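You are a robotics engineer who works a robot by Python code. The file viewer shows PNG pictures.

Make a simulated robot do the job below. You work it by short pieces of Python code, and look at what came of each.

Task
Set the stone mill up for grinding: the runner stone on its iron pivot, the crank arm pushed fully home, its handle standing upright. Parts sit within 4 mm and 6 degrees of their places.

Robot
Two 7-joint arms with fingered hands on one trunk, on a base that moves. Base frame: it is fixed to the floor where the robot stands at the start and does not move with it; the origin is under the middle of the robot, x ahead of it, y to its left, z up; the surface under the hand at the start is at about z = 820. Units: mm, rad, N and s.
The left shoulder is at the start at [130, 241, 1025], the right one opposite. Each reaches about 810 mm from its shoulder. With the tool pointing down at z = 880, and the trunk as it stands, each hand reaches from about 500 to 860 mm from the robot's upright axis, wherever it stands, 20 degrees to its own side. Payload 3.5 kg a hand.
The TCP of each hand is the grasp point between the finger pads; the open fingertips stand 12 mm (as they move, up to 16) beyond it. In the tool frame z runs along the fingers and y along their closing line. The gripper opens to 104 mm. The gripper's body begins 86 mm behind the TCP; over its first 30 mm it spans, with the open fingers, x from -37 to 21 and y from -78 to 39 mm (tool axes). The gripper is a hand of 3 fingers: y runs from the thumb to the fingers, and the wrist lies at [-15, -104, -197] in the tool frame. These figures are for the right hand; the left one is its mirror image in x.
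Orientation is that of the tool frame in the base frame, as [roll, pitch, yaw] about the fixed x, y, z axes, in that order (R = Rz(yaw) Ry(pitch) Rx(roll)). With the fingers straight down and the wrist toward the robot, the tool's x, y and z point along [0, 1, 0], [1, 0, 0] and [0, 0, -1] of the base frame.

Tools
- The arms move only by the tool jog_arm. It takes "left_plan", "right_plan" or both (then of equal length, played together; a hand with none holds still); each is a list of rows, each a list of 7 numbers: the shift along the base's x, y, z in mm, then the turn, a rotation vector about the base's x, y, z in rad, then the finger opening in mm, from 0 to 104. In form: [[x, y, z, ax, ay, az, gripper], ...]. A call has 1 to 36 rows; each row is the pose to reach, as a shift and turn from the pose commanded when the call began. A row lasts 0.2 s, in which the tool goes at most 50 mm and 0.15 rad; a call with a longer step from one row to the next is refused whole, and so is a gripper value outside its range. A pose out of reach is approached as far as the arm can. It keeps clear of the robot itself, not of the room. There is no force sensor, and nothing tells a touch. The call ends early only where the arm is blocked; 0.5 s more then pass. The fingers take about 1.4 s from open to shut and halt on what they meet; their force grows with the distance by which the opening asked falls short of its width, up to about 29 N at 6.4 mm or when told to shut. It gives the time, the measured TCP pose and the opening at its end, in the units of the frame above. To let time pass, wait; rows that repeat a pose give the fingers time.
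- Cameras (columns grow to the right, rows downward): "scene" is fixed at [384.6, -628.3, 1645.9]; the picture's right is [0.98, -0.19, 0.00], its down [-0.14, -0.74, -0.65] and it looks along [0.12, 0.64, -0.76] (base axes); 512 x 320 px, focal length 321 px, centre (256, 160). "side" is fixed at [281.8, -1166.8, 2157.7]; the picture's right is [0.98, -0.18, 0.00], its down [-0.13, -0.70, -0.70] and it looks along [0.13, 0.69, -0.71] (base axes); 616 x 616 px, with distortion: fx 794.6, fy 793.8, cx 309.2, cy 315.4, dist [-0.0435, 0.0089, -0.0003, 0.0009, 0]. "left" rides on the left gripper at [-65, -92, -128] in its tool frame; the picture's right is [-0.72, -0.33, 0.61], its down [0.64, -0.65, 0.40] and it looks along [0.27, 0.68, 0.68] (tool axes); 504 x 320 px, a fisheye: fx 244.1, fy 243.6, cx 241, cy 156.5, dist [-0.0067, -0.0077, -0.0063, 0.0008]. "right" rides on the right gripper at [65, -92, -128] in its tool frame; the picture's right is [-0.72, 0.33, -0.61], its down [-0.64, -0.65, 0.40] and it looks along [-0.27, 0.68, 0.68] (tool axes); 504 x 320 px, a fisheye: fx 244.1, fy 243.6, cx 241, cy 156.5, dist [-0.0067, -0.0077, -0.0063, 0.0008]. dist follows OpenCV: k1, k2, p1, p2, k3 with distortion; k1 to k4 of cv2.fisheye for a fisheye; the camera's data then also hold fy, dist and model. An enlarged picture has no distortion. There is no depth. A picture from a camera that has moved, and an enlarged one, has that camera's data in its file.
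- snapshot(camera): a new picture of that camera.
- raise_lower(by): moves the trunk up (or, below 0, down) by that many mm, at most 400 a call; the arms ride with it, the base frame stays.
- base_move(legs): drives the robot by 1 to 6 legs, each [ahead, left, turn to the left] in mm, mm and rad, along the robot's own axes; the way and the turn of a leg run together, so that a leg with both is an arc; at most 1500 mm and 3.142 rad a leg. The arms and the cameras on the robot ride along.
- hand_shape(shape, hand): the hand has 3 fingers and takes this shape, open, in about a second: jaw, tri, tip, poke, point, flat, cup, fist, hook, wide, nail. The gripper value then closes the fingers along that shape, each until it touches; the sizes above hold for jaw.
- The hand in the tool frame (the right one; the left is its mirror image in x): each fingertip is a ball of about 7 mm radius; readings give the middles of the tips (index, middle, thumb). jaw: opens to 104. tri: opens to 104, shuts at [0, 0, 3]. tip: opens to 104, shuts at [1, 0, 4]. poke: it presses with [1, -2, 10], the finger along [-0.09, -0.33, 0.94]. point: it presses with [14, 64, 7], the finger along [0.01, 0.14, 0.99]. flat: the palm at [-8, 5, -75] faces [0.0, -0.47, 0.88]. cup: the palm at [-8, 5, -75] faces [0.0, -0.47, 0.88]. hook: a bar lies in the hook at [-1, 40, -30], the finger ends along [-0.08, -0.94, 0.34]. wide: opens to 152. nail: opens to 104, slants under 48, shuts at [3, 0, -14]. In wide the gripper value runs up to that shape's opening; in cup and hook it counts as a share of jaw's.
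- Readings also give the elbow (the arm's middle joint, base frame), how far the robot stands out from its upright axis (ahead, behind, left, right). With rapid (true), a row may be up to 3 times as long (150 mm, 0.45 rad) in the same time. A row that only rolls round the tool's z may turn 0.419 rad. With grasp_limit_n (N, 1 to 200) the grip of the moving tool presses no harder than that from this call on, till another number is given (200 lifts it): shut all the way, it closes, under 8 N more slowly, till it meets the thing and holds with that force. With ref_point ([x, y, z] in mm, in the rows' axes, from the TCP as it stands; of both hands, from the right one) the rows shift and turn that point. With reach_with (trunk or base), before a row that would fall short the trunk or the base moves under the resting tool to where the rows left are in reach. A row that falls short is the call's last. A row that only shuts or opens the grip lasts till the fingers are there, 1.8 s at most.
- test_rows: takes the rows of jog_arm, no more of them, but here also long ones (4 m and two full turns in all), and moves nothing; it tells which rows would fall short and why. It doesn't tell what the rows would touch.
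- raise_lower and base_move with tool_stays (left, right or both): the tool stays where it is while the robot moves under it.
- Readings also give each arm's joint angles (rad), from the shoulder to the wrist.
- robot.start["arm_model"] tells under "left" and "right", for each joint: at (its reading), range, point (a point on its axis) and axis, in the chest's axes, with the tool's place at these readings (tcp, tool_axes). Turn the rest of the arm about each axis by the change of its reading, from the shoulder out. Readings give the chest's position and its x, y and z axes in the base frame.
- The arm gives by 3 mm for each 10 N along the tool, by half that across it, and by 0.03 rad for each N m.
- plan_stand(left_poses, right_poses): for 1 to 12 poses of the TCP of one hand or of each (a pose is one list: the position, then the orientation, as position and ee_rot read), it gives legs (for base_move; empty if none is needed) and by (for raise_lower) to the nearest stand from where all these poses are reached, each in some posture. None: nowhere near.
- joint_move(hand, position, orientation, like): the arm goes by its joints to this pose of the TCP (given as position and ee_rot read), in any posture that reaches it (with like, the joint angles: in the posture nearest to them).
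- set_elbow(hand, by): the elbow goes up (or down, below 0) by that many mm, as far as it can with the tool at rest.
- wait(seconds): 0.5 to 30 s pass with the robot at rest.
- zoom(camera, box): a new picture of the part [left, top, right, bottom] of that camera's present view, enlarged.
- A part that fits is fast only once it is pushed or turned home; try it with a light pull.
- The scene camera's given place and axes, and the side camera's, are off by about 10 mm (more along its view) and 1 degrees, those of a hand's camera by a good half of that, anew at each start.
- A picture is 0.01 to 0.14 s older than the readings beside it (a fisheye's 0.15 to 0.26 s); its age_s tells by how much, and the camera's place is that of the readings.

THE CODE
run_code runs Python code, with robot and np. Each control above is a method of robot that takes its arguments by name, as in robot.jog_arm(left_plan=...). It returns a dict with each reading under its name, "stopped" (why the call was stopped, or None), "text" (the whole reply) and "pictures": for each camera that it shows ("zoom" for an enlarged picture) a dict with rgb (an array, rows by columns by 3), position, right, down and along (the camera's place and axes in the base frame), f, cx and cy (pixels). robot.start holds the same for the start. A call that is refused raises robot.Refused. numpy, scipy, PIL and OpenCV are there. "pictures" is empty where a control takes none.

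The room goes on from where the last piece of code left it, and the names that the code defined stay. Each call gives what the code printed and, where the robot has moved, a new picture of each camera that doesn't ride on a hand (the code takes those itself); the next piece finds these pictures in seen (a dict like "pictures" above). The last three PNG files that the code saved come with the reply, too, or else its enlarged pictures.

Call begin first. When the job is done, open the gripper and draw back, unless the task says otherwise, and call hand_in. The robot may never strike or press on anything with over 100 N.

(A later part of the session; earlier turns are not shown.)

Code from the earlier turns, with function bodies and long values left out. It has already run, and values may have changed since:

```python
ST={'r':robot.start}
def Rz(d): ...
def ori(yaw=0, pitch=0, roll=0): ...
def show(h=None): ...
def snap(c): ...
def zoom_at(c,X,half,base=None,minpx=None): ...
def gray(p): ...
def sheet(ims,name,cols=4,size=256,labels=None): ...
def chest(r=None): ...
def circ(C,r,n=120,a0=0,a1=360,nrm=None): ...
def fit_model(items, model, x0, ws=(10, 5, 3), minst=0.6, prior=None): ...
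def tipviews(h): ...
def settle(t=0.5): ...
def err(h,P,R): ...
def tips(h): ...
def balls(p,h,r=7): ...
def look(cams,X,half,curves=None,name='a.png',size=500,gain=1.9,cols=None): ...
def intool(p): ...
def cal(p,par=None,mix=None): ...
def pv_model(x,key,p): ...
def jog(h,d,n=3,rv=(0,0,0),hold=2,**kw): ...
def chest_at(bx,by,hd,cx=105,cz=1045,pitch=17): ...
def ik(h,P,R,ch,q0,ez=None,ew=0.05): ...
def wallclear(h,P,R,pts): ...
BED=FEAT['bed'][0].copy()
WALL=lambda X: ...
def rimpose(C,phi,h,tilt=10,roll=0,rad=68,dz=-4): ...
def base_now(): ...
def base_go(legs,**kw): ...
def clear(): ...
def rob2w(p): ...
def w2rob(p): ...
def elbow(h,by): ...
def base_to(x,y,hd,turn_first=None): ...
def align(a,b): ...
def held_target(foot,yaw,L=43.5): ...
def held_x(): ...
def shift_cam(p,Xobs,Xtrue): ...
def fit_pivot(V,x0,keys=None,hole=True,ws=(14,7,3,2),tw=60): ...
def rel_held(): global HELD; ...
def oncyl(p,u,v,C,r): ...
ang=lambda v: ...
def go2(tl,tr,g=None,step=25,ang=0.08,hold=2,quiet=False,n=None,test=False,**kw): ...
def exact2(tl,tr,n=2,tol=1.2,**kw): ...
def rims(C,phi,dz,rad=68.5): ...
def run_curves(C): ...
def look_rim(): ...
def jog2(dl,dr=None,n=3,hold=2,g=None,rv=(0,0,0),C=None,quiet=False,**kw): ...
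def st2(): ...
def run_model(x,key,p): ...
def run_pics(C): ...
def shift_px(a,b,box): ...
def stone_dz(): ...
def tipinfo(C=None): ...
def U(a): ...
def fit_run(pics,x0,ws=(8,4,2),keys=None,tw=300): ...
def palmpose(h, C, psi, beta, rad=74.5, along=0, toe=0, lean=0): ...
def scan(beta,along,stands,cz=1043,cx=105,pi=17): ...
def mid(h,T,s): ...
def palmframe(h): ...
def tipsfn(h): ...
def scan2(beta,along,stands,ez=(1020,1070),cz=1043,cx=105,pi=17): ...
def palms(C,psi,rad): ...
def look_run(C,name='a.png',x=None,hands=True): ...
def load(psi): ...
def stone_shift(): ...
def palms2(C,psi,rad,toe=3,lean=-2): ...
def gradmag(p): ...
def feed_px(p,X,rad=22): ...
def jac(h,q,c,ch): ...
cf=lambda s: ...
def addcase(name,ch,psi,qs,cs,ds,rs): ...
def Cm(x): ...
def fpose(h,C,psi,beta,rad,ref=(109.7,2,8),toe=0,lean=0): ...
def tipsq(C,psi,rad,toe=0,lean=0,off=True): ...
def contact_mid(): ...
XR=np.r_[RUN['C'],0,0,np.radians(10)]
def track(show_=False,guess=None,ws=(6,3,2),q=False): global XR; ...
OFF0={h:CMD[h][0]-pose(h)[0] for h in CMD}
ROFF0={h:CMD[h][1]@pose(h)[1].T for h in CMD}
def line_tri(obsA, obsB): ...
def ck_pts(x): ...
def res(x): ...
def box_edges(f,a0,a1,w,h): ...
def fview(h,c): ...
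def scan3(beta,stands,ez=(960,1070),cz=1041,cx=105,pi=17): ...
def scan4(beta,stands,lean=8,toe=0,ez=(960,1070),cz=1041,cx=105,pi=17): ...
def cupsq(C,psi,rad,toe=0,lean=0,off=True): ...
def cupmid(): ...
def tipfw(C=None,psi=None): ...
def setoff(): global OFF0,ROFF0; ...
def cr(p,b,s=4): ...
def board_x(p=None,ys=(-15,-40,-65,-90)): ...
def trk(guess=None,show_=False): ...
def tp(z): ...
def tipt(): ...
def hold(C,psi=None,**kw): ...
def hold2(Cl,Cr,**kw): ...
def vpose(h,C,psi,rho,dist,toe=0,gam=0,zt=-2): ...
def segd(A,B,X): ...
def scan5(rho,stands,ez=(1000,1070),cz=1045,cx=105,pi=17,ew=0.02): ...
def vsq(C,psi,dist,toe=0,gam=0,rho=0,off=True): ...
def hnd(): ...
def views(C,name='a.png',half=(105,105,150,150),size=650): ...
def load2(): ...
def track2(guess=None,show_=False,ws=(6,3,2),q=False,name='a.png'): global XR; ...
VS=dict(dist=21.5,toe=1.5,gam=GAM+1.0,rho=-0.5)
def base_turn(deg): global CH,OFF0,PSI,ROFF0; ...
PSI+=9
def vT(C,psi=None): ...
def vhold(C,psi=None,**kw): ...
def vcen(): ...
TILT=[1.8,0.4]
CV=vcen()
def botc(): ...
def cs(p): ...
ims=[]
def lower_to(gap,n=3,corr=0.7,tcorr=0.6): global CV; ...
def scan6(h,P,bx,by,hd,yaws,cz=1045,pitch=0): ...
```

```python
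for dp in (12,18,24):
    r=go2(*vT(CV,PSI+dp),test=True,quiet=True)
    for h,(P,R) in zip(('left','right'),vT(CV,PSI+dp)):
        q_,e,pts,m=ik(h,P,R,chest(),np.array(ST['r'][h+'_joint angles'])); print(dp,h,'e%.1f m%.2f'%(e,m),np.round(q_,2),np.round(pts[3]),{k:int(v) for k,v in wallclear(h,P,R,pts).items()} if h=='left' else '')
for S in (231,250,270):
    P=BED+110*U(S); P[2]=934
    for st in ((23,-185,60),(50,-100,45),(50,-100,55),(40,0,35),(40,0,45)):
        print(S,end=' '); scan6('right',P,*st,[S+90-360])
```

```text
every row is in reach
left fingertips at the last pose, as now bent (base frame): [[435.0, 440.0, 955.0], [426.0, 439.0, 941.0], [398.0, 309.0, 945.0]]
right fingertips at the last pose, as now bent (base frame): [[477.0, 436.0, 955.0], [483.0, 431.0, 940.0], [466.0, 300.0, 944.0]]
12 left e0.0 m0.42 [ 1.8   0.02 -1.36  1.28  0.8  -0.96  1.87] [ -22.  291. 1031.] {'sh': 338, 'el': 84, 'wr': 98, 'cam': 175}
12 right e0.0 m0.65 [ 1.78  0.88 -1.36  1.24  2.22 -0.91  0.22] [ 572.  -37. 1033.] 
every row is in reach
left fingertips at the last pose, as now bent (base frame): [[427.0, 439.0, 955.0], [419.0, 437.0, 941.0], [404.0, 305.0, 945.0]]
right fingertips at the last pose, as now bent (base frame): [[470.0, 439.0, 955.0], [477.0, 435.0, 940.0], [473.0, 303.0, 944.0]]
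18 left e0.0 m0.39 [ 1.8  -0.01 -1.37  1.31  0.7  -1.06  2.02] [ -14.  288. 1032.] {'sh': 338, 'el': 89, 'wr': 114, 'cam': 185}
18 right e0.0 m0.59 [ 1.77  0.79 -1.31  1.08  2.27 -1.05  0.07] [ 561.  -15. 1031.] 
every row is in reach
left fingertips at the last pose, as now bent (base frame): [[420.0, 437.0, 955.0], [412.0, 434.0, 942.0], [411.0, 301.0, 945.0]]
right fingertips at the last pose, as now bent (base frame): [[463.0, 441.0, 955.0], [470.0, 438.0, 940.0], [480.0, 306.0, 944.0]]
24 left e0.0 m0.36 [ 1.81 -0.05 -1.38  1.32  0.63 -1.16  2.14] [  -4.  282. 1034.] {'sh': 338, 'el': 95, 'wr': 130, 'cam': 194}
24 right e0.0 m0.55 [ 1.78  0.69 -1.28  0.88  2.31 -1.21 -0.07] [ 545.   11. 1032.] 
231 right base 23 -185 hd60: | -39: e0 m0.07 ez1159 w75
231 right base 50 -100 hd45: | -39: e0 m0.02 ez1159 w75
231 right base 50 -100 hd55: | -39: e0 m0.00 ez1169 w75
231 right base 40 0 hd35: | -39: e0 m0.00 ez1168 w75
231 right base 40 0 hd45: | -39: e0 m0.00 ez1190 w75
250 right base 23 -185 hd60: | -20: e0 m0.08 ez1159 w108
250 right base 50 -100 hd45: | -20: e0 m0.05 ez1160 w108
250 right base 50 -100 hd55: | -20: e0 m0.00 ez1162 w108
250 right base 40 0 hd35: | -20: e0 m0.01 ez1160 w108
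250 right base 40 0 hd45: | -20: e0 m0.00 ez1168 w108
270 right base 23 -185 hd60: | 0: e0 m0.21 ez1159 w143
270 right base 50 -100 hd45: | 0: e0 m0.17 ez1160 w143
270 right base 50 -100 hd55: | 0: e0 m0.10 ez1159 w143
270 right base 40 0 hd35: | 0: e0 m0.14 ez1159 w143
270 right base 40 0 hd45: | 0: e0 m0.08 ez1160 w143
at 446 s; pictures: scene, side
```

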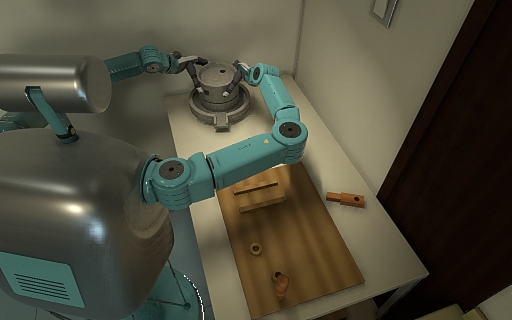

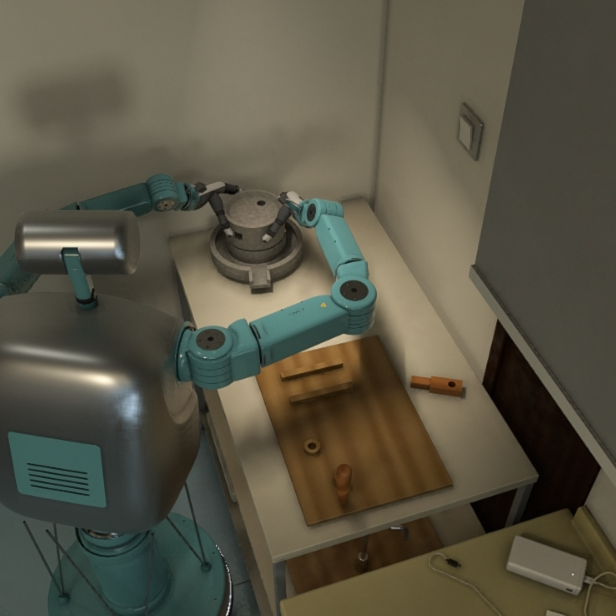

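```python
def vturn(dp,n=6):
    # turn about the bed's axis
    global PSI,CV,OFF0,ROFF0
    D=Rz(dp); jog2([0,0,0],n=n,hold=1,rv=(0,0,np.radians(dp)),C=np.array([BED[0],BED[1],940.]),quiet=True)
    PSI+=dp; CV=vcen()
def rep(): load2(); track2(); print('   bottom centre - bed',np.round(botc()-BED,1))
vturn(12); rep()
vturn(12); rep(); clear()
CV=CV+[0,0,-7]; vhold(CV,n=4,hold=1); rep()
CV=CV+[0,0,-12]; vhold(CV,n=4,hold=1); rep()
look(['scene','side'],BED+[0,0,50],130,cs,'a.png',800)
```

```text
l in 13.6 fwd -7.4 up 11.1 | rot 1.1 0.7 2.4 | y 69 66 -66 x 0 14 14  r in 13.3 fwd -2.8 up 12.6 | rot -0.7 0.7 -1.4 | y 69 66 -66 x 0 -15 -14
  t447.9 stone [445.5 373.7 970.1] diff [-1.  -1.2  0.2] roll -0.4 pitchdown -0.3 yaw 63.3  | l depth [26.6 39.1 35.4] tcp 28.7 res 0.18 | r depth [29.6 43.7 38.2] tcp 31.1 res 0.19
   bottom centre - bed [ 0.1 -0.9  3. ]
  l in 12.0 fwd -9.5 up 10.0 | rot 1.2 0.6 2.4 | y 70 66 -65 x 0 15 13  r in 12.7 fwd -0.1 up 10.2 | rot -0.5 0.8 -1.1 | y 69 66 -67 x 0 -15 -16
  t449.6 stone [445.7 373.2 971.5] diff [-0.2  0.4 -1.2] roll 0.0 pitchdown -0.6 yaw 76.1  | l depth [26.3 39.8 34.6] tcp 28.4 res 0.19 | r depth [29.5 43.6 37.6] tcp 30.5 res 0.18
   bottom centre - bed [-0.3 -0.9  4.4]
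left wall clearance {'sh': 338, 'el': 90, 'wr': 135, 'cam': 195, 'tips': 53}
  l in 11.0 fwd -4.8 up 7.0 | rot 1.1 0.7 1.4 | y 70 66 -67 x 0 15 13  r in 15.6 fwd -4.2 up 7.4 | rot -0.8 0.6 -1.8 | y 70 66 -67 x 0 -15 -14
  t450.8 stone [447.3 373.1 967.7] diff [-0.4  0.2 -0.8] roll -0.3 pitchdown -0.3 yaw 74.8  | l depth [26.2 39.8 34. ] tcp 28.6 res 0.15 | r depth [29.1 43.4 38.3] tcp 30.9 res 0.17
   bottom centre - bed [ 1.7 -1.3  0.5]
  l in 12.3 fwd -4.5 up -2.6 | rot 0.7 0.3 0.9 | y 70 67 -66 x -1 14 10  r in 15.9 fwd -3.4 up -1.9 | rot -0.8 0.2 -1.6 | y 70 67 -66 x 0 -16 -12
  t452.0 stone [447.4 373.1 967.1] diff [ 0.4 -0.7 -0. ] roll -0.2 pitchdown -0.1 yaw 74.6  | l depth [27.6 40.8 35.1] tcp 31.0 res 0.18 | r depth [30.  44.7 39. ] tcp 32.6 res 0.16
   bottom centre - bed [ 1.7 -1.6 -0. ]
at 452 s; pictures: scene, side, a.png
```

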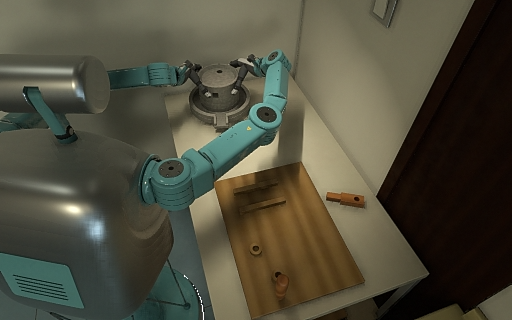

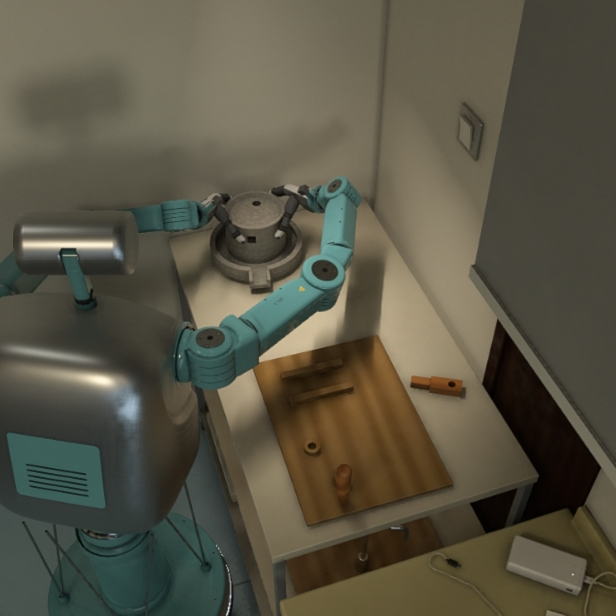

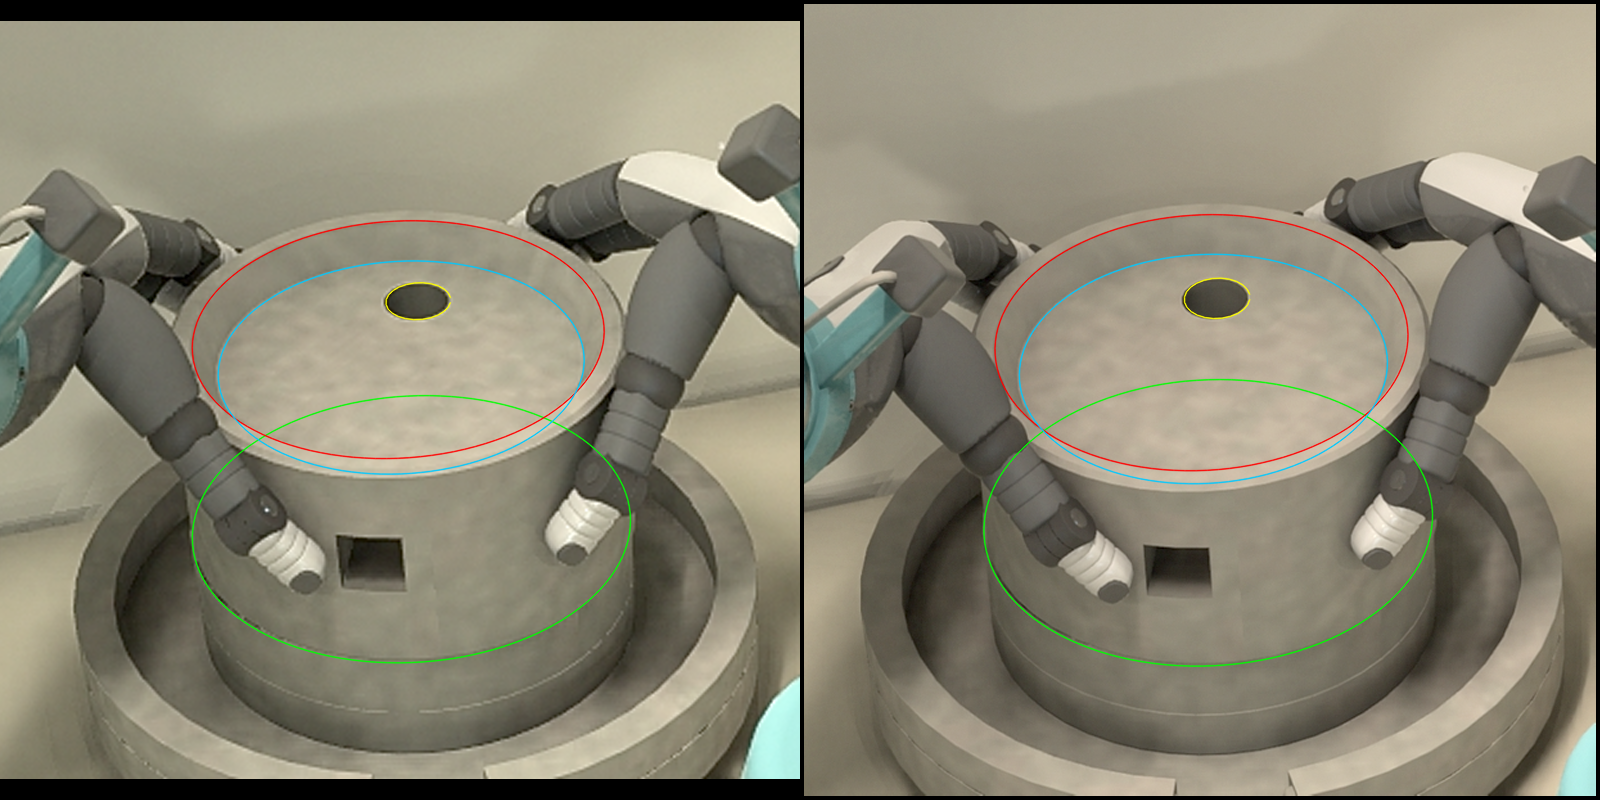

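```python
CB=np.array([446.3,374.0,0.])
def vgo(z,psi,d,toe=0,g=None,**kw): return go2(*vsq(CB+[0,0,z],psi,d,toe=toe,gam=-2,rho=-0.3*toe),quiet=True,g=g,**kw)
print(CV, OFF0)
zc=CV[2]+1
def vstep(d,toe,**kw):
    VS.update(dist=d,toe=toe); vhold(np.array([CV[0],CV[1],zc]),**kw)
vstep(30,1.0,n=3,hold=0,grasp_limit_n=18); load2()
vstep(36,0.4,n=2,hold=0,grasp_limit_n=7); load2()
vstep(41,0,n=2,hold=1,g=142,grasp_limit_n=200); load2(); tipfw(BED)
vstep(54,0,n=2,hold=1); load2(); tipfw(BED); track2(list(XR))
```

```text
[445.412 369.426 933.487] {'left': array([2.036, 2.826, 3.475]), 'right': array([-2.226,  1.874,  0.265])}
  l in 6.4 fwd -5.0 up 0.7 | rot 0.7 0.2 0.3 | y 70 67 -66 x -4 11 7  r in 10.3 fwd -4.0 up -0.1 | rot -0.5 -0.1 -0.4 | y 71 67 -67 x 2 -12 -7
  l in 3.7 fwd -2.7 up 1.7 | rot 0.7 0.2 0.3 | y 69 66 -66 x -5 12 4  r in 4.0 fwd -3.8 up 0.9 | rot -0.4 -0.1 0.2 | y 70 66 -67 x 3 -13 -6
  l in 4.7 fwd -1.1 up -0.1 | rot 0.4 0.3 -0.3 | y 78 78 -78 x -6 11 0  r in -1.9 fwd -1.0 up 0.6 | rot -0.2 -0.0 0.6 | y 79 79 -79 x 6 -11 -0
   left r [87.6 93.8 96.6] z [946.1 932.5 941.4] ahead [ 74.1  73.9 -81.9]
   right r [84.9 89.4 94.4] z [945.1 929.8 938.6] ahead [ 74.9  74.6 -83.2]
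  l in 4.1 fwd -0.5 up 0.0 | rot 0.4 0.1 -0.3 | y 78 78 -78 x -6 11 0  r in -0.5 fwd -1.3 up 1.5 | rot -0.1 -0.1 0.5 | y 78 78 -80 x 6 -11 0
   left r [ 94.2 101.4 105.5] z [946.4 932.7 942. ] ahead [ 73.5  73.3 -83.3]
   right r [ 91.4  97.5 102.4] z [943.  928.4 938.1] ahead [ 74.2  74.1 -83.5]
  t456.1 stone [447.8 373.3 967.3] diff [-4.1 -0.1 -0. ] roll -0.1 pitchdown 0.0 yaw 74.8  | l depth [20.7 34.4 25.3] tcp 32.1 res 0.02 | r depth [24.4 39.  29.3] tcp 35.8 res 0.19
at 456 s; pictures: scene, side, 1288_zoom.png, 1290_zoom.png
```

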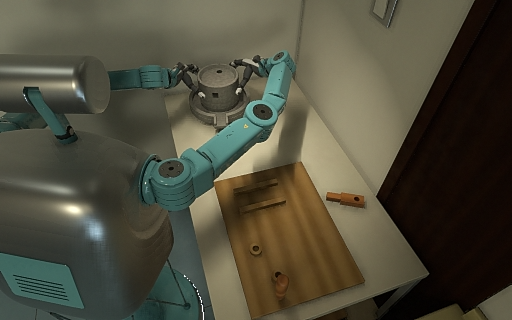

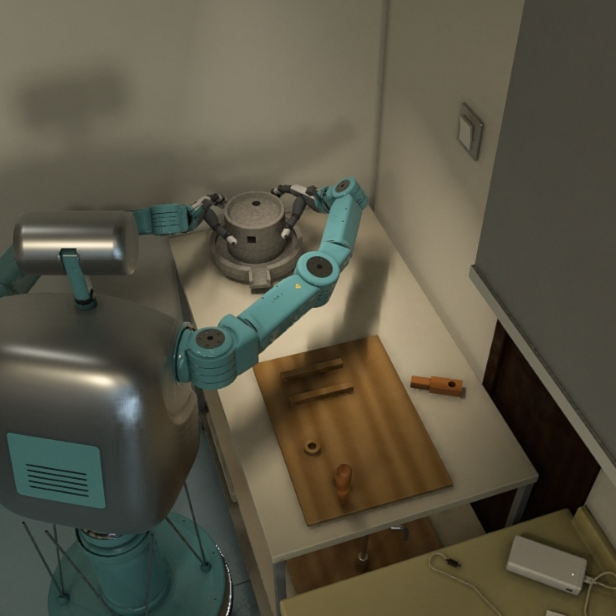

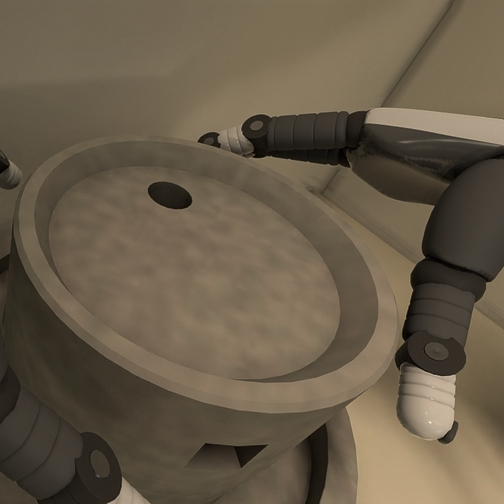

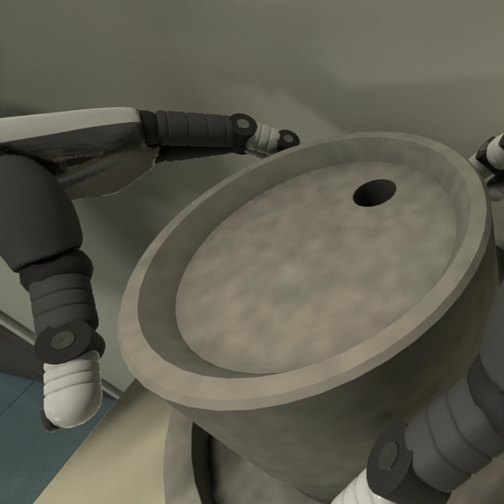

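```python
setoff(); CB=np.array([446.6,374.0,0.]); TILT=[0.,0.]
vgo(935,PSI,50,n=2,hold=0); tipfw(BED)
vturn(-14); clear(); vturn(-14); clear(); tipfw(BED); setoff(); show()
views(BED+[0,0,60],half=(90,90,170,170))
```

```text
left r [91.5 97.7 97.2] z [947.4 933.3 938.3] ahead [ 76.3  76.4 -80.3]
   right r [91.8 98.  97.7] z [948.9 934.4 939.2] ahead [ 76.8  77.1 -80.7]
left wall clearance {'sh': 340, 'el': 68, 'wr': 90, 'cam': 169, 'tips': 34}
left wall clearance {'sh': 341, 'el': 67, 'wr': 44, 'cam': 136, 'tips': 28}
   left r [91.  97.3 97.1] z [949.2 935.1 939.5] ahead [ 75.9  76.  -80.7]
   right r [ 95.  101.2  96.2] z [949.2 934.7 938.9] ahead [ 79.7  80.1 -77.8]
left P [403.6 393.4 935.5] err [-5.129 -3.7   -2.729] rerr(deg) [ 0.544 -0.171  0.39 ] gap 141.9 elb [-60.5, 303.8, 1025.7] q [1.785, 0.154, -1.443, 1.234, 1.147, -0.635, 1.445]
right P [490.3 355.2 935. ] err [ 2.87   1.361 -1.512] rerr(deg) [-0.312 -0.361  0.53 ] gap 141.6 elb [587.5, -95.0, 1042.6] q [1.848, 1.068, -1.545, 1.555, 1.909, -0.571, 0.672]
t 460.7 base [22.7, -183.9, 1.193] out [771.0, 240.0, 326.0, 554.0] chest [61.6, -90.1, 1051.4]
at 461 s; pictures: scene, side, a.png
```

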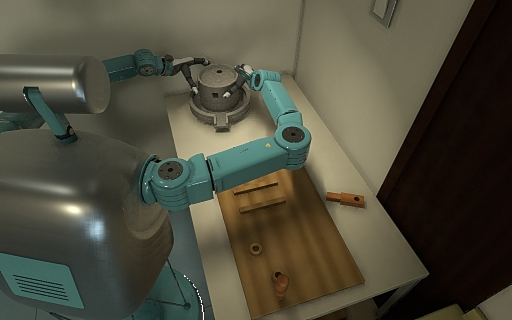

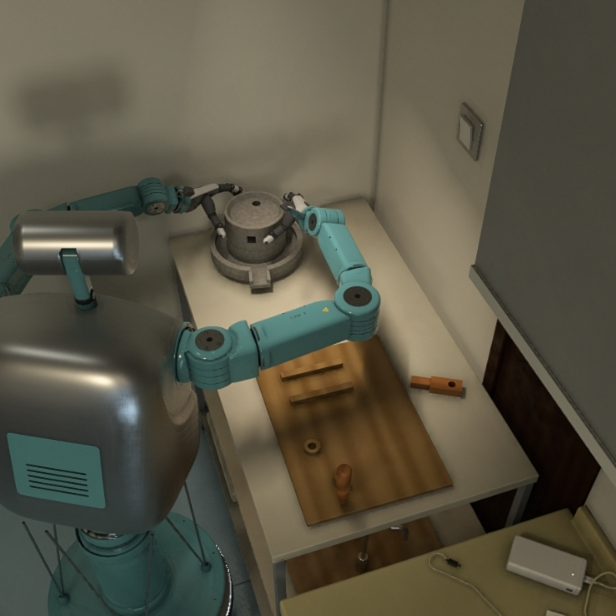

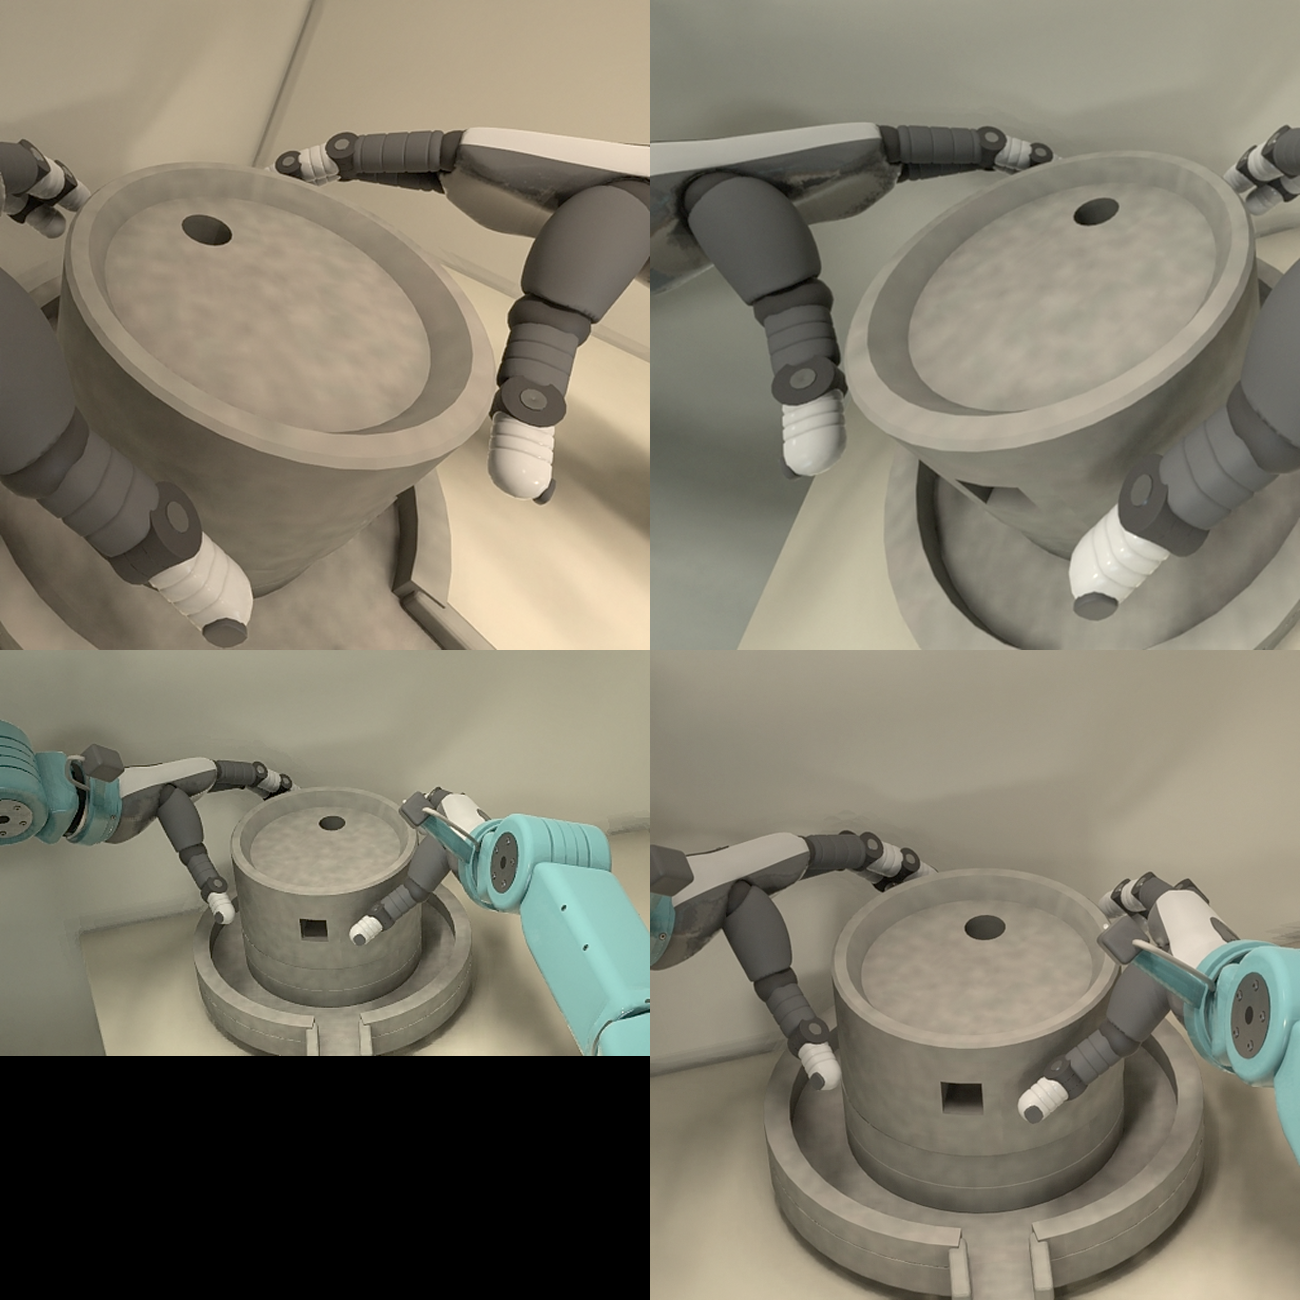

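```python
zc=931
vgo(zc,PSI,47,g=128,n=2,hold=0)
vgo(zc,PSI,38,n=2,hold=1); load2()
for L,d,toe in ((10,35,0.5),(20,30.5,1.0),(200,25,1.5)):
    vgo(zc,PSI,d,toe,g=0,n=2,hold=1,grasp_limit_n=L)
load2(); tipfw(BED); track2([446.6,374,967.2,0,0,np.radians(74.7)])
vgo(zc+12,PSI,24.5,1.4,n=3,hold=1); rep()
VS=dict(dist=24.5,toe=1.4,gam=-2,rho=-0.42)
vturn(16,7); rep()
vturn(16,7); rep(); show()
```

```text
l in 1.9 fwd -0.5 up 0.7 | rot -0.2 0.3 -0.2 | y 71 71 -72 x -6 11 -0  r in -0.8 fwd 0.5 up 0.2 | rot 0.2 0.3 -0.1 | y 73 71 -72 x 5 -11 -0
  l in 11.3 fwd -2.9 up -1.0 | rot 0.3 0.4 0.9 | y 69 64 -70 x -3 13 4  r in 9.8 fwd 0.9 up -3.7 | rot -0.3 0.3 -1.2 | y 71 68 -69 x 2 -14 -5
   left r [78.4 77.9 78.1] z [937.9 923.8 929.5] ahead [ 71.1  66.4 -67.4]
   right r [78.8 79.6 81. ] z [942.7 927.3 931. ] ahead [ 69.6  66.9 -70.7]
  t465.1 stone [447.7 373.6 968.2] diff [ 1.6 -0.4 -2.4] roll -0.2 pitchdown 0.1 yaw 75.0  | l depth [28.8 43.  37.7] tcp 35.3 res 0.18 | r depth [26.8 42.3 38.7] tcp 35.2 res 0.19
  l in 10.0 fwd -6.3 up 8.2 | rot 0.9 0.9 1.2 | y 68 64 -69 x -1 14 6  r in 8.9 fwd -1.7 up 6.6 | rot -0.4 0.9 -1.5 | y 72 69 -68 x 1 -15 -7
  t466.1 stone [449.1 376.6 968.1] diff [ 1.2 -0.3 -2.1] roll -0.1 pitchdown 0.1 yaw 74.8  | l depth [27.2 41.7 36.1] tcp 32.5 res 0.18 | r depth [27.1 41.9 36.8] tcp 33.0 res 0.20
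   bottom centre - bed [3.1 1.6 0.9]
  l in 8.2 fwd -6.6 up 6.4 | rot 1.0 0.9 1.3 | y 68 66 -69 x -1 15 7  r in 9.1 fwd 0.9 up 6.6 | rot -0.5 0.8 -1.4 | y 72 69 -68 x 1 -15 -8
  t467.8 stone [448.1 376.6 967.7] diff [ 0.6 -1.4  0.2] roll -0.2 pitchdown -0.1 yaw 91.0  | l depth [26.6 41.6 35.4] tcp 31.5 res 0.19 | r depth [26.2 41.  36.7] tcp 31.8 res 0.19
   bottom centre - bed [2.4 1.8 0.6]
  l in 7.8 fwd -7.8 up 6.9 | rot 1.0 1.1 1.4 | y 70 67 -68 x -1 16 8  r in 8.6 fwd 2.6 up 5.4 | rot -0.1 1.0 -1.3 | y 72 68 -68 x 1 -15 -8
  t469.8 stone [446.7 377.2 967.9] diff [-1.4 -1.1 -1.4] roll 0.1 pitchdown 0.1 yaw 107.2  | l depth [25.8 41.2 35.7] tcp 31.4 res 0.19 | r depth [25.8 41.  35.9] tcp 31.2 res 0.19
   bottom centre - bed [0.7 2.3 0.8]
left P [412.6 374.2 935.8] err [-13.667   3.274  -9.621] rerr(deg) [-0.612  0.702  1.743] gap 123.7 elb [-12.7, 284.9, 1036.4] q [1.817, -0.021, -1.489, 1.393, 0.557, -1.222, 2.33]
right P [477.7 380.  937.3] err [11.646 -0.354 -6.903] rerr(deg) [-1.316 -0.515 -0.778] gap 126.0 elb [517.5, 42.1, 1035.3] q [1.785, 0.559, -1.255, 0.583, 2.299, -1.356, -0.243]
t 469.8 base [22.7, -183.8, 1.195] out [787.0, 240.0, 294.0, 461.0] chest [62.4, -88.5, 1050.3]
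at 470 s; pictures: scene, side, 1322_zoom.png, 1325_zoom.png, 1327_zoom.png
```

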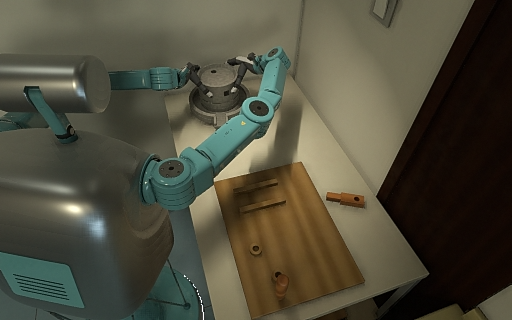

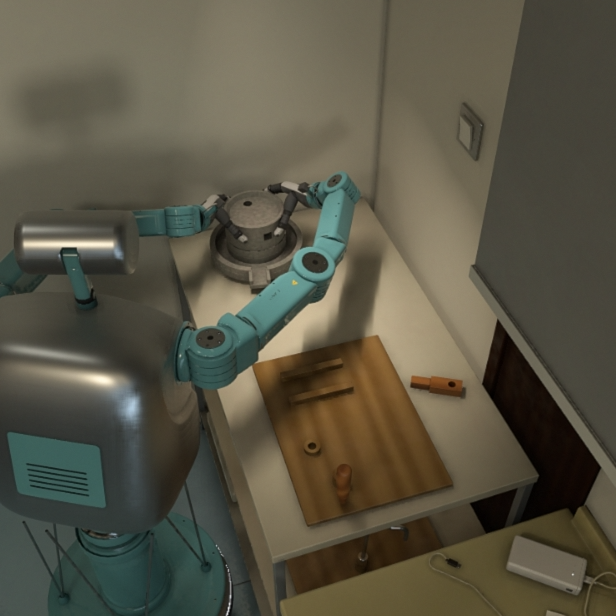

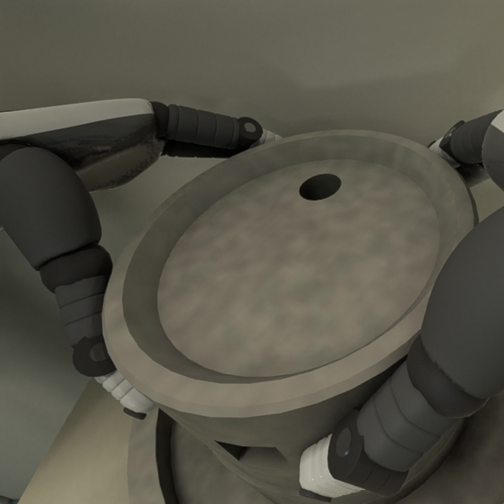

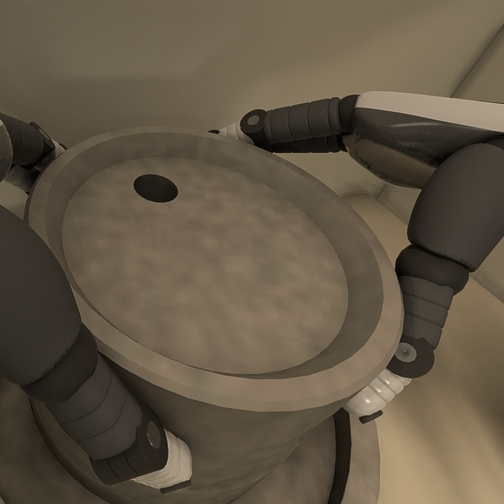

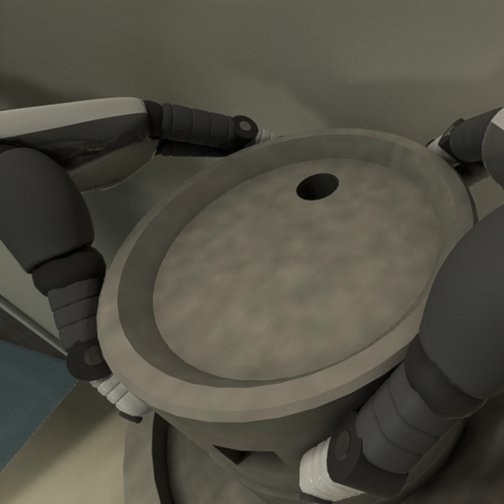

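```python
def cs(p): return [circ(BED,74.5),circ(BED+[0,0,866-891.1],115)]+[run_model(XR,k,p) for k in [('in',0,360),('floor',0,360),('feed',0,1)]]
look(['scene','side'],BED+[0,0,20],130,cs,'a.png',900)
look(['scene','side'],BED+[0,0,20],130,None,'b.png',900)
```

```text
at 470 s; pictures: a.png, b.png
```

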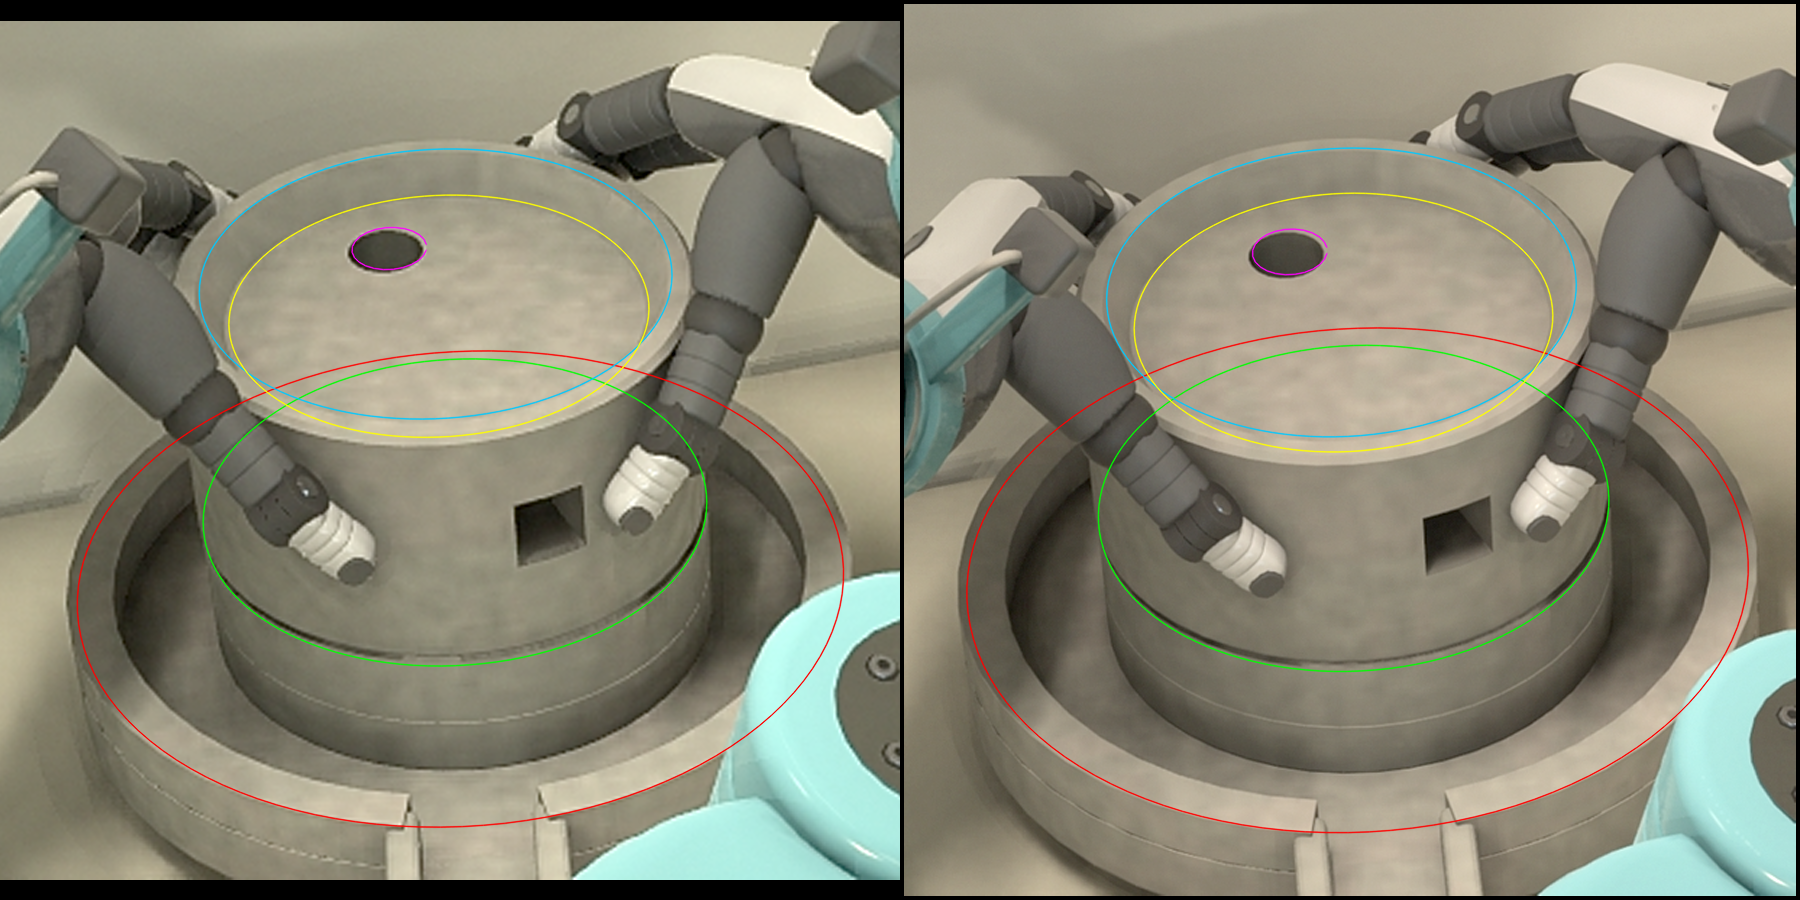

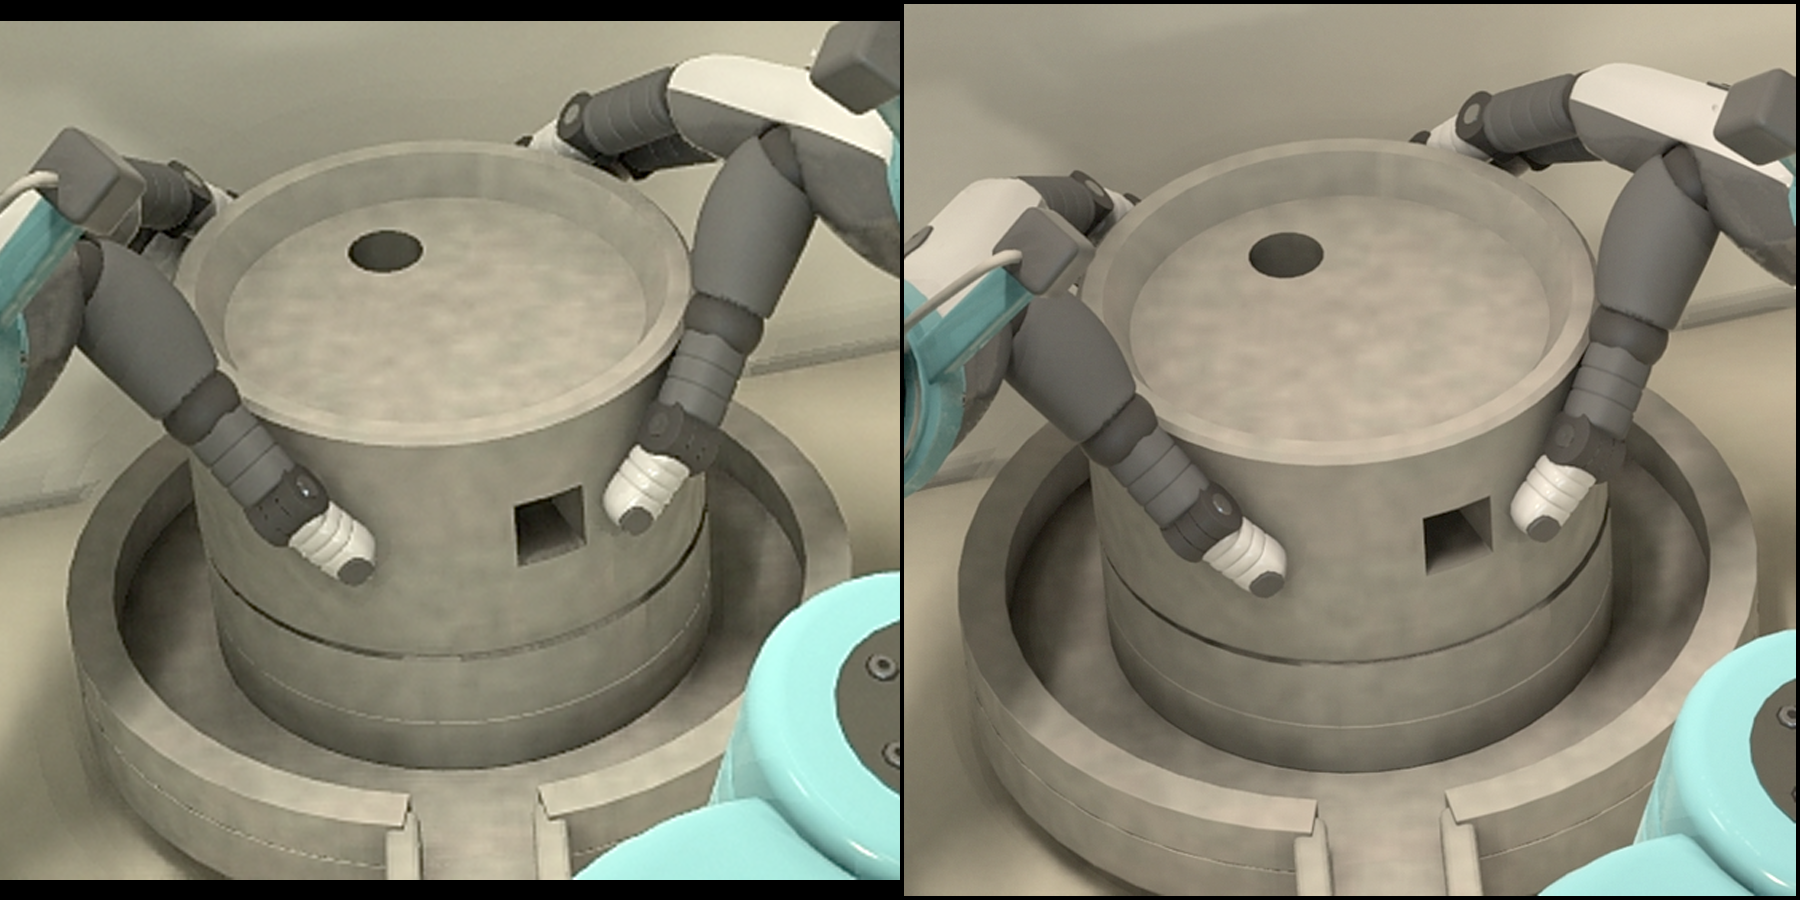

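```python
def run_fixed(x0,ret=False):
    pics=[cal(zoom_at(c,BED+[0,0,60],100,cal(snap(c)))) for c in ('scene','side')]
    out=[]
    for p in pics:
        a=ang(np.array(p['position'])-BED)
        mdl=lambda x,key,p: run_model([x[0],x[1],967.1,0,0,x[2]],key,p)
        x,e=fit_model([(p,k) for k in [('in',0,357),('floor',a+110,a+250),('feed',0,1)]],mdl,[x0[0],x0[1],x0[5]],ws=(8,4,2),minst=0.5)
        out.append(x); print('   ',p['cam'],'runner - bed',np.round(x[:2]-BED[:2],1),'yaw %.1f res %.2f'%(np.degrees(x[2]),e))
    return np.mean(out,0)
x=run_fixed(XR)
e=x[:2]-BED[:2]
jog2([-1.3*e[0],-1.3*e[1],2],n=2,hold=1,quiet=True); load2(); x=run_fixed(XR)
jog2([0,0,-11],n=3,hold=1,quiet=True); load2(); x=run_fixed(XR)
```

```text
scene runner - bed [-0.4  2.3] yaw 107.3 res 0.20
    side runner - bed [-0.2  2. ] yaw 107.3 res 0.23
  l in 6.9 fwd -8.6 up 7.2 | rot 0.9 0.9 1.5 | y 70 67 -67 x -1 15 8  r in 7.9 fwd 2.0 up 7.1 | rot -0.1 0.9 -1.2 | y 72 68 -68 x 1 -15 -10
    scene runner - bed [0.4 1.1] yaw 107.7 res 0.34
    side runner - bed [0.5 0.7] yaw 107.8 res 0.43
  l in 7.6 fwd -6.3 up 0.3 | rot 0.4 0.5 1.0 | y 70 67 -68 x -2 14 5  r in 8.9 fwd 2.7 up -3.1 | rot -0.2 0.6 -1.1 | y 72 68 -68 x 2 -14 -7
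    scene runner - bed [ 0.5 -0.1] yaw 107.7 res 0.20
    side runner - bed [ 0.5 -0.5] yaw 107.6 res 0.23
at 472 s; pictures: scene, side, 1345_zoom.png, 1348_zoom.png, 1350_zoom.png
```

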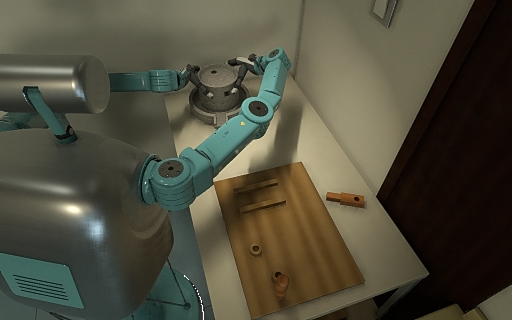

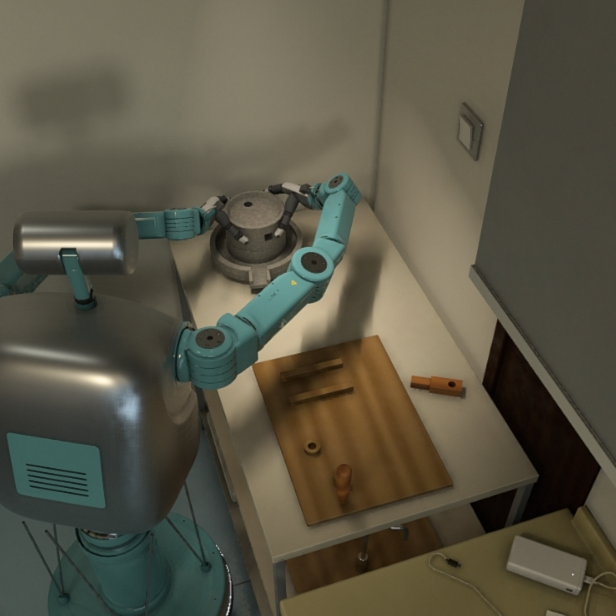

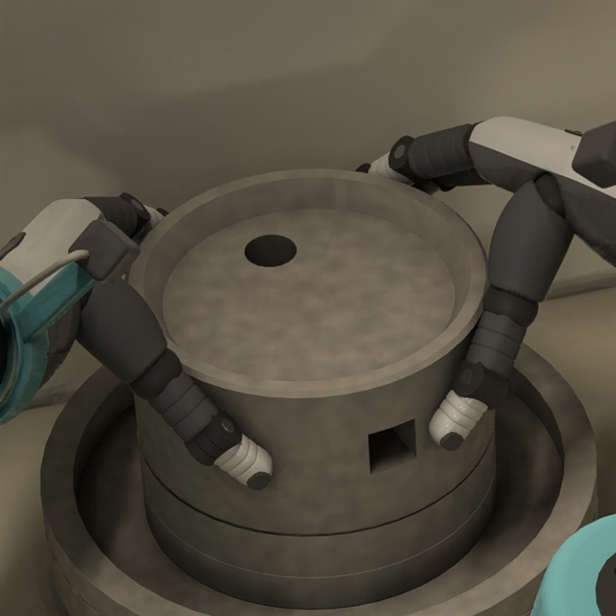

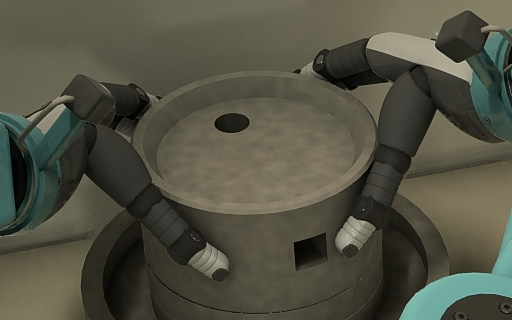

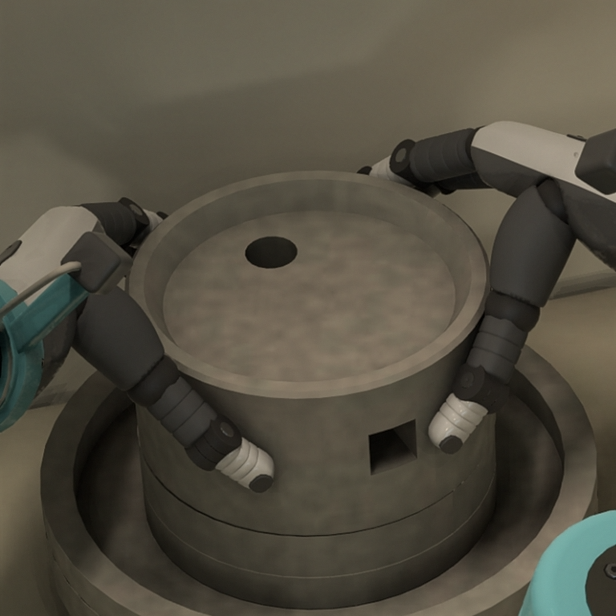

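```python
u=U(PSI+90)
jog2(5*u,-5*u,n=2,hold=0,quiet=True,grasp_limit_n=16); load2()
jog2(5*u,-5*u,n=2,hold=0,quiet=True,grasp_limit_n=6); load2()
jog2(4*u,-4*u,n=2,hold=1,quiet=True,g=142,grasp_limit_n=200); tipfw(BED)
jog2(14*u+[0,0,6],-14*u+[0,0,6],n=2,hold=0,quiet=True); tipfw(BED)
jog2(10*u+[0,0,85],-10*u+[0,0,85],n=5,hold=1,quiet=True); tipfw(BED); show(); clear()
x=run_fixed(XR); RUNX=x
look(['scene','side'],BED+[0,0,20],130,None,'b.png',800)
```

```text
l in 5.0 fwd -5.6 up 1.0 | rot 0.5 0.3 0.8 | y 71 68 -68 x -3 13 3  r in 4.5 fwd 2.0 up -1.0 | rot -0.2 0.5 -0.7 | y 72 68 -69 x 2 -13 -5
  l in 2.9 fwd -5.5 up 1.7 | rot 0.5 0.2 0.5 | y 72 69 -66 x -5 12 2  r in 0.9 fwd 1.1 up 0.1 | rot 0.0 0.2 -0.3 | y 72 68 -70 x 5 -12 -4
   left r [82.  88.7 98.5] z [945.1 931.3 934.7] ahead [ 71.4  72.3 -85.5]
   right r [86.8 93.  92.2] z [950.1 935.2 939.6] ahead [ 77.1  78.3 -79.1]
time: 475.8
left_position: [392.1, 362.6, 940.1]
left_ee_rot: [3.09, 0.864, -3.103]
left_finger_gap: 141.9
left_shape: wide
left_fingertips: [[-6.5, 78.2, -9.9], [11.2, 78.4, -9.3], [0.5, -79.1, -9.9]]
left_joint angles: [1.824, 0.059, -1.499, 1.548, 0.539, -1.257, 2.368]
left_elbow: [-32.7, 293.1, 1034.4]
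right_position: [488.9, 377.8, 937.4]
right_ee_rot: [3.093, -0.865, -2.977]
right_finger_gap: 142.4
right_shape: wide
right_fingertips: [[6.3, 77.8, -10.9], [-11.7, 78.3, -9.1], [-0.2, -78.8, -10.0]]
right_joint angles: [1.845, 0.426, -1.337, 0.246, 2.393, -1.501, -0.41]
right_elbow: [488.0, 72.9, 1044.8]
right hand out of reach, approached as far as the arm can: row 2 (row 2: the arm is s
   left r [ 90.7  98.6 107.3] z [954.1 940.2 943.5] ahead [ 71.2  72.1 -85.7]
   right r [88.5 95.2 96. ] z [951.7 936.9 941.2] ahead [ 76.   77.3 -80.2]
time: 476.6
left_position: [388.1, 362.6, 970.0]
left_ee_rot: [3.088, 0.863, -3.106]
left_finger_gap: 141.9
left_shape: wide
left_fingertips: [[-6.5, 78.2, -9.9], [11.2, 78.4, -9.3], [0.5, -79.1, -9.9]]
left_joint angles: [1.866, 0.063, -1.447, 1.552, 0.595, -1.29, 2.32]
left_elbow: [-34.6, 294.9, 1045.3]
right_position: [489.7, 377.8, 956.3]
right_ee_rot: [3.091, -0.867, -2.979]
right_finger_gap: 142.4
right_shape: wide
right_fingertips: [[6.3, 77.8, -10.9], [-11.7, 78.3, -9.1], [-0.2, -78.8, -10.0]]
right_joint angles: [1.88, 0.412, -1.332, 0.215, 2.381, -1.527, -0.394]
right_elbow: [489.8, 71.4, 1054.9]
right hand out of reach, approached as far as the arm can: row 2 (row 2: the arm is st
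   left r [ 93.4 101.5 109.5] z [984.1 970.3 973.3] ahead [ 71.6  72.5 -85.3]
   right r [89.  95.7 96.4] z [970.7 955.8 960. ] ahead [ 75.9  77.1 -80.3]
left P [388.1 362.6 970. ] err [ -0.771  -1.679 -57.421] rerr(deg) [0.545 0.187 0.298] gap 141.9 elb [-34.6, 294.9, 1045.3] q [1.866, 0.063, -1.447, 1.552, 0.595, -1.29, 2.32]
right P [489.7 377.8 956.3] err [-14.559  -3.676 -69.903] rerr(deg) [-0.219 -0.307  0.373] gap 142.4 elb [489.8, 71.4, 1054.9] q [1.88, 0.412, -1.332, 0.215, 2.381, -1.527, -0.394]
t 476.6 base [22.7, -183.9, 1.193] out [796.0, 240.0, 301.0, 475.0] chest [61.8, -89.7, 1050.1]
left wall clearance {'sh': 340, 'el': 79, 'wr': 148, 'cam': 209, 'tips': 51}
    scene runner - bed [ 0.3 -0.3] yaw 108.0 res 0.19
    side runner - bed [ 0.3 -0.8] yaw 827.8 res 0.21
at 477 s; pictures: scene, side, b.png
```

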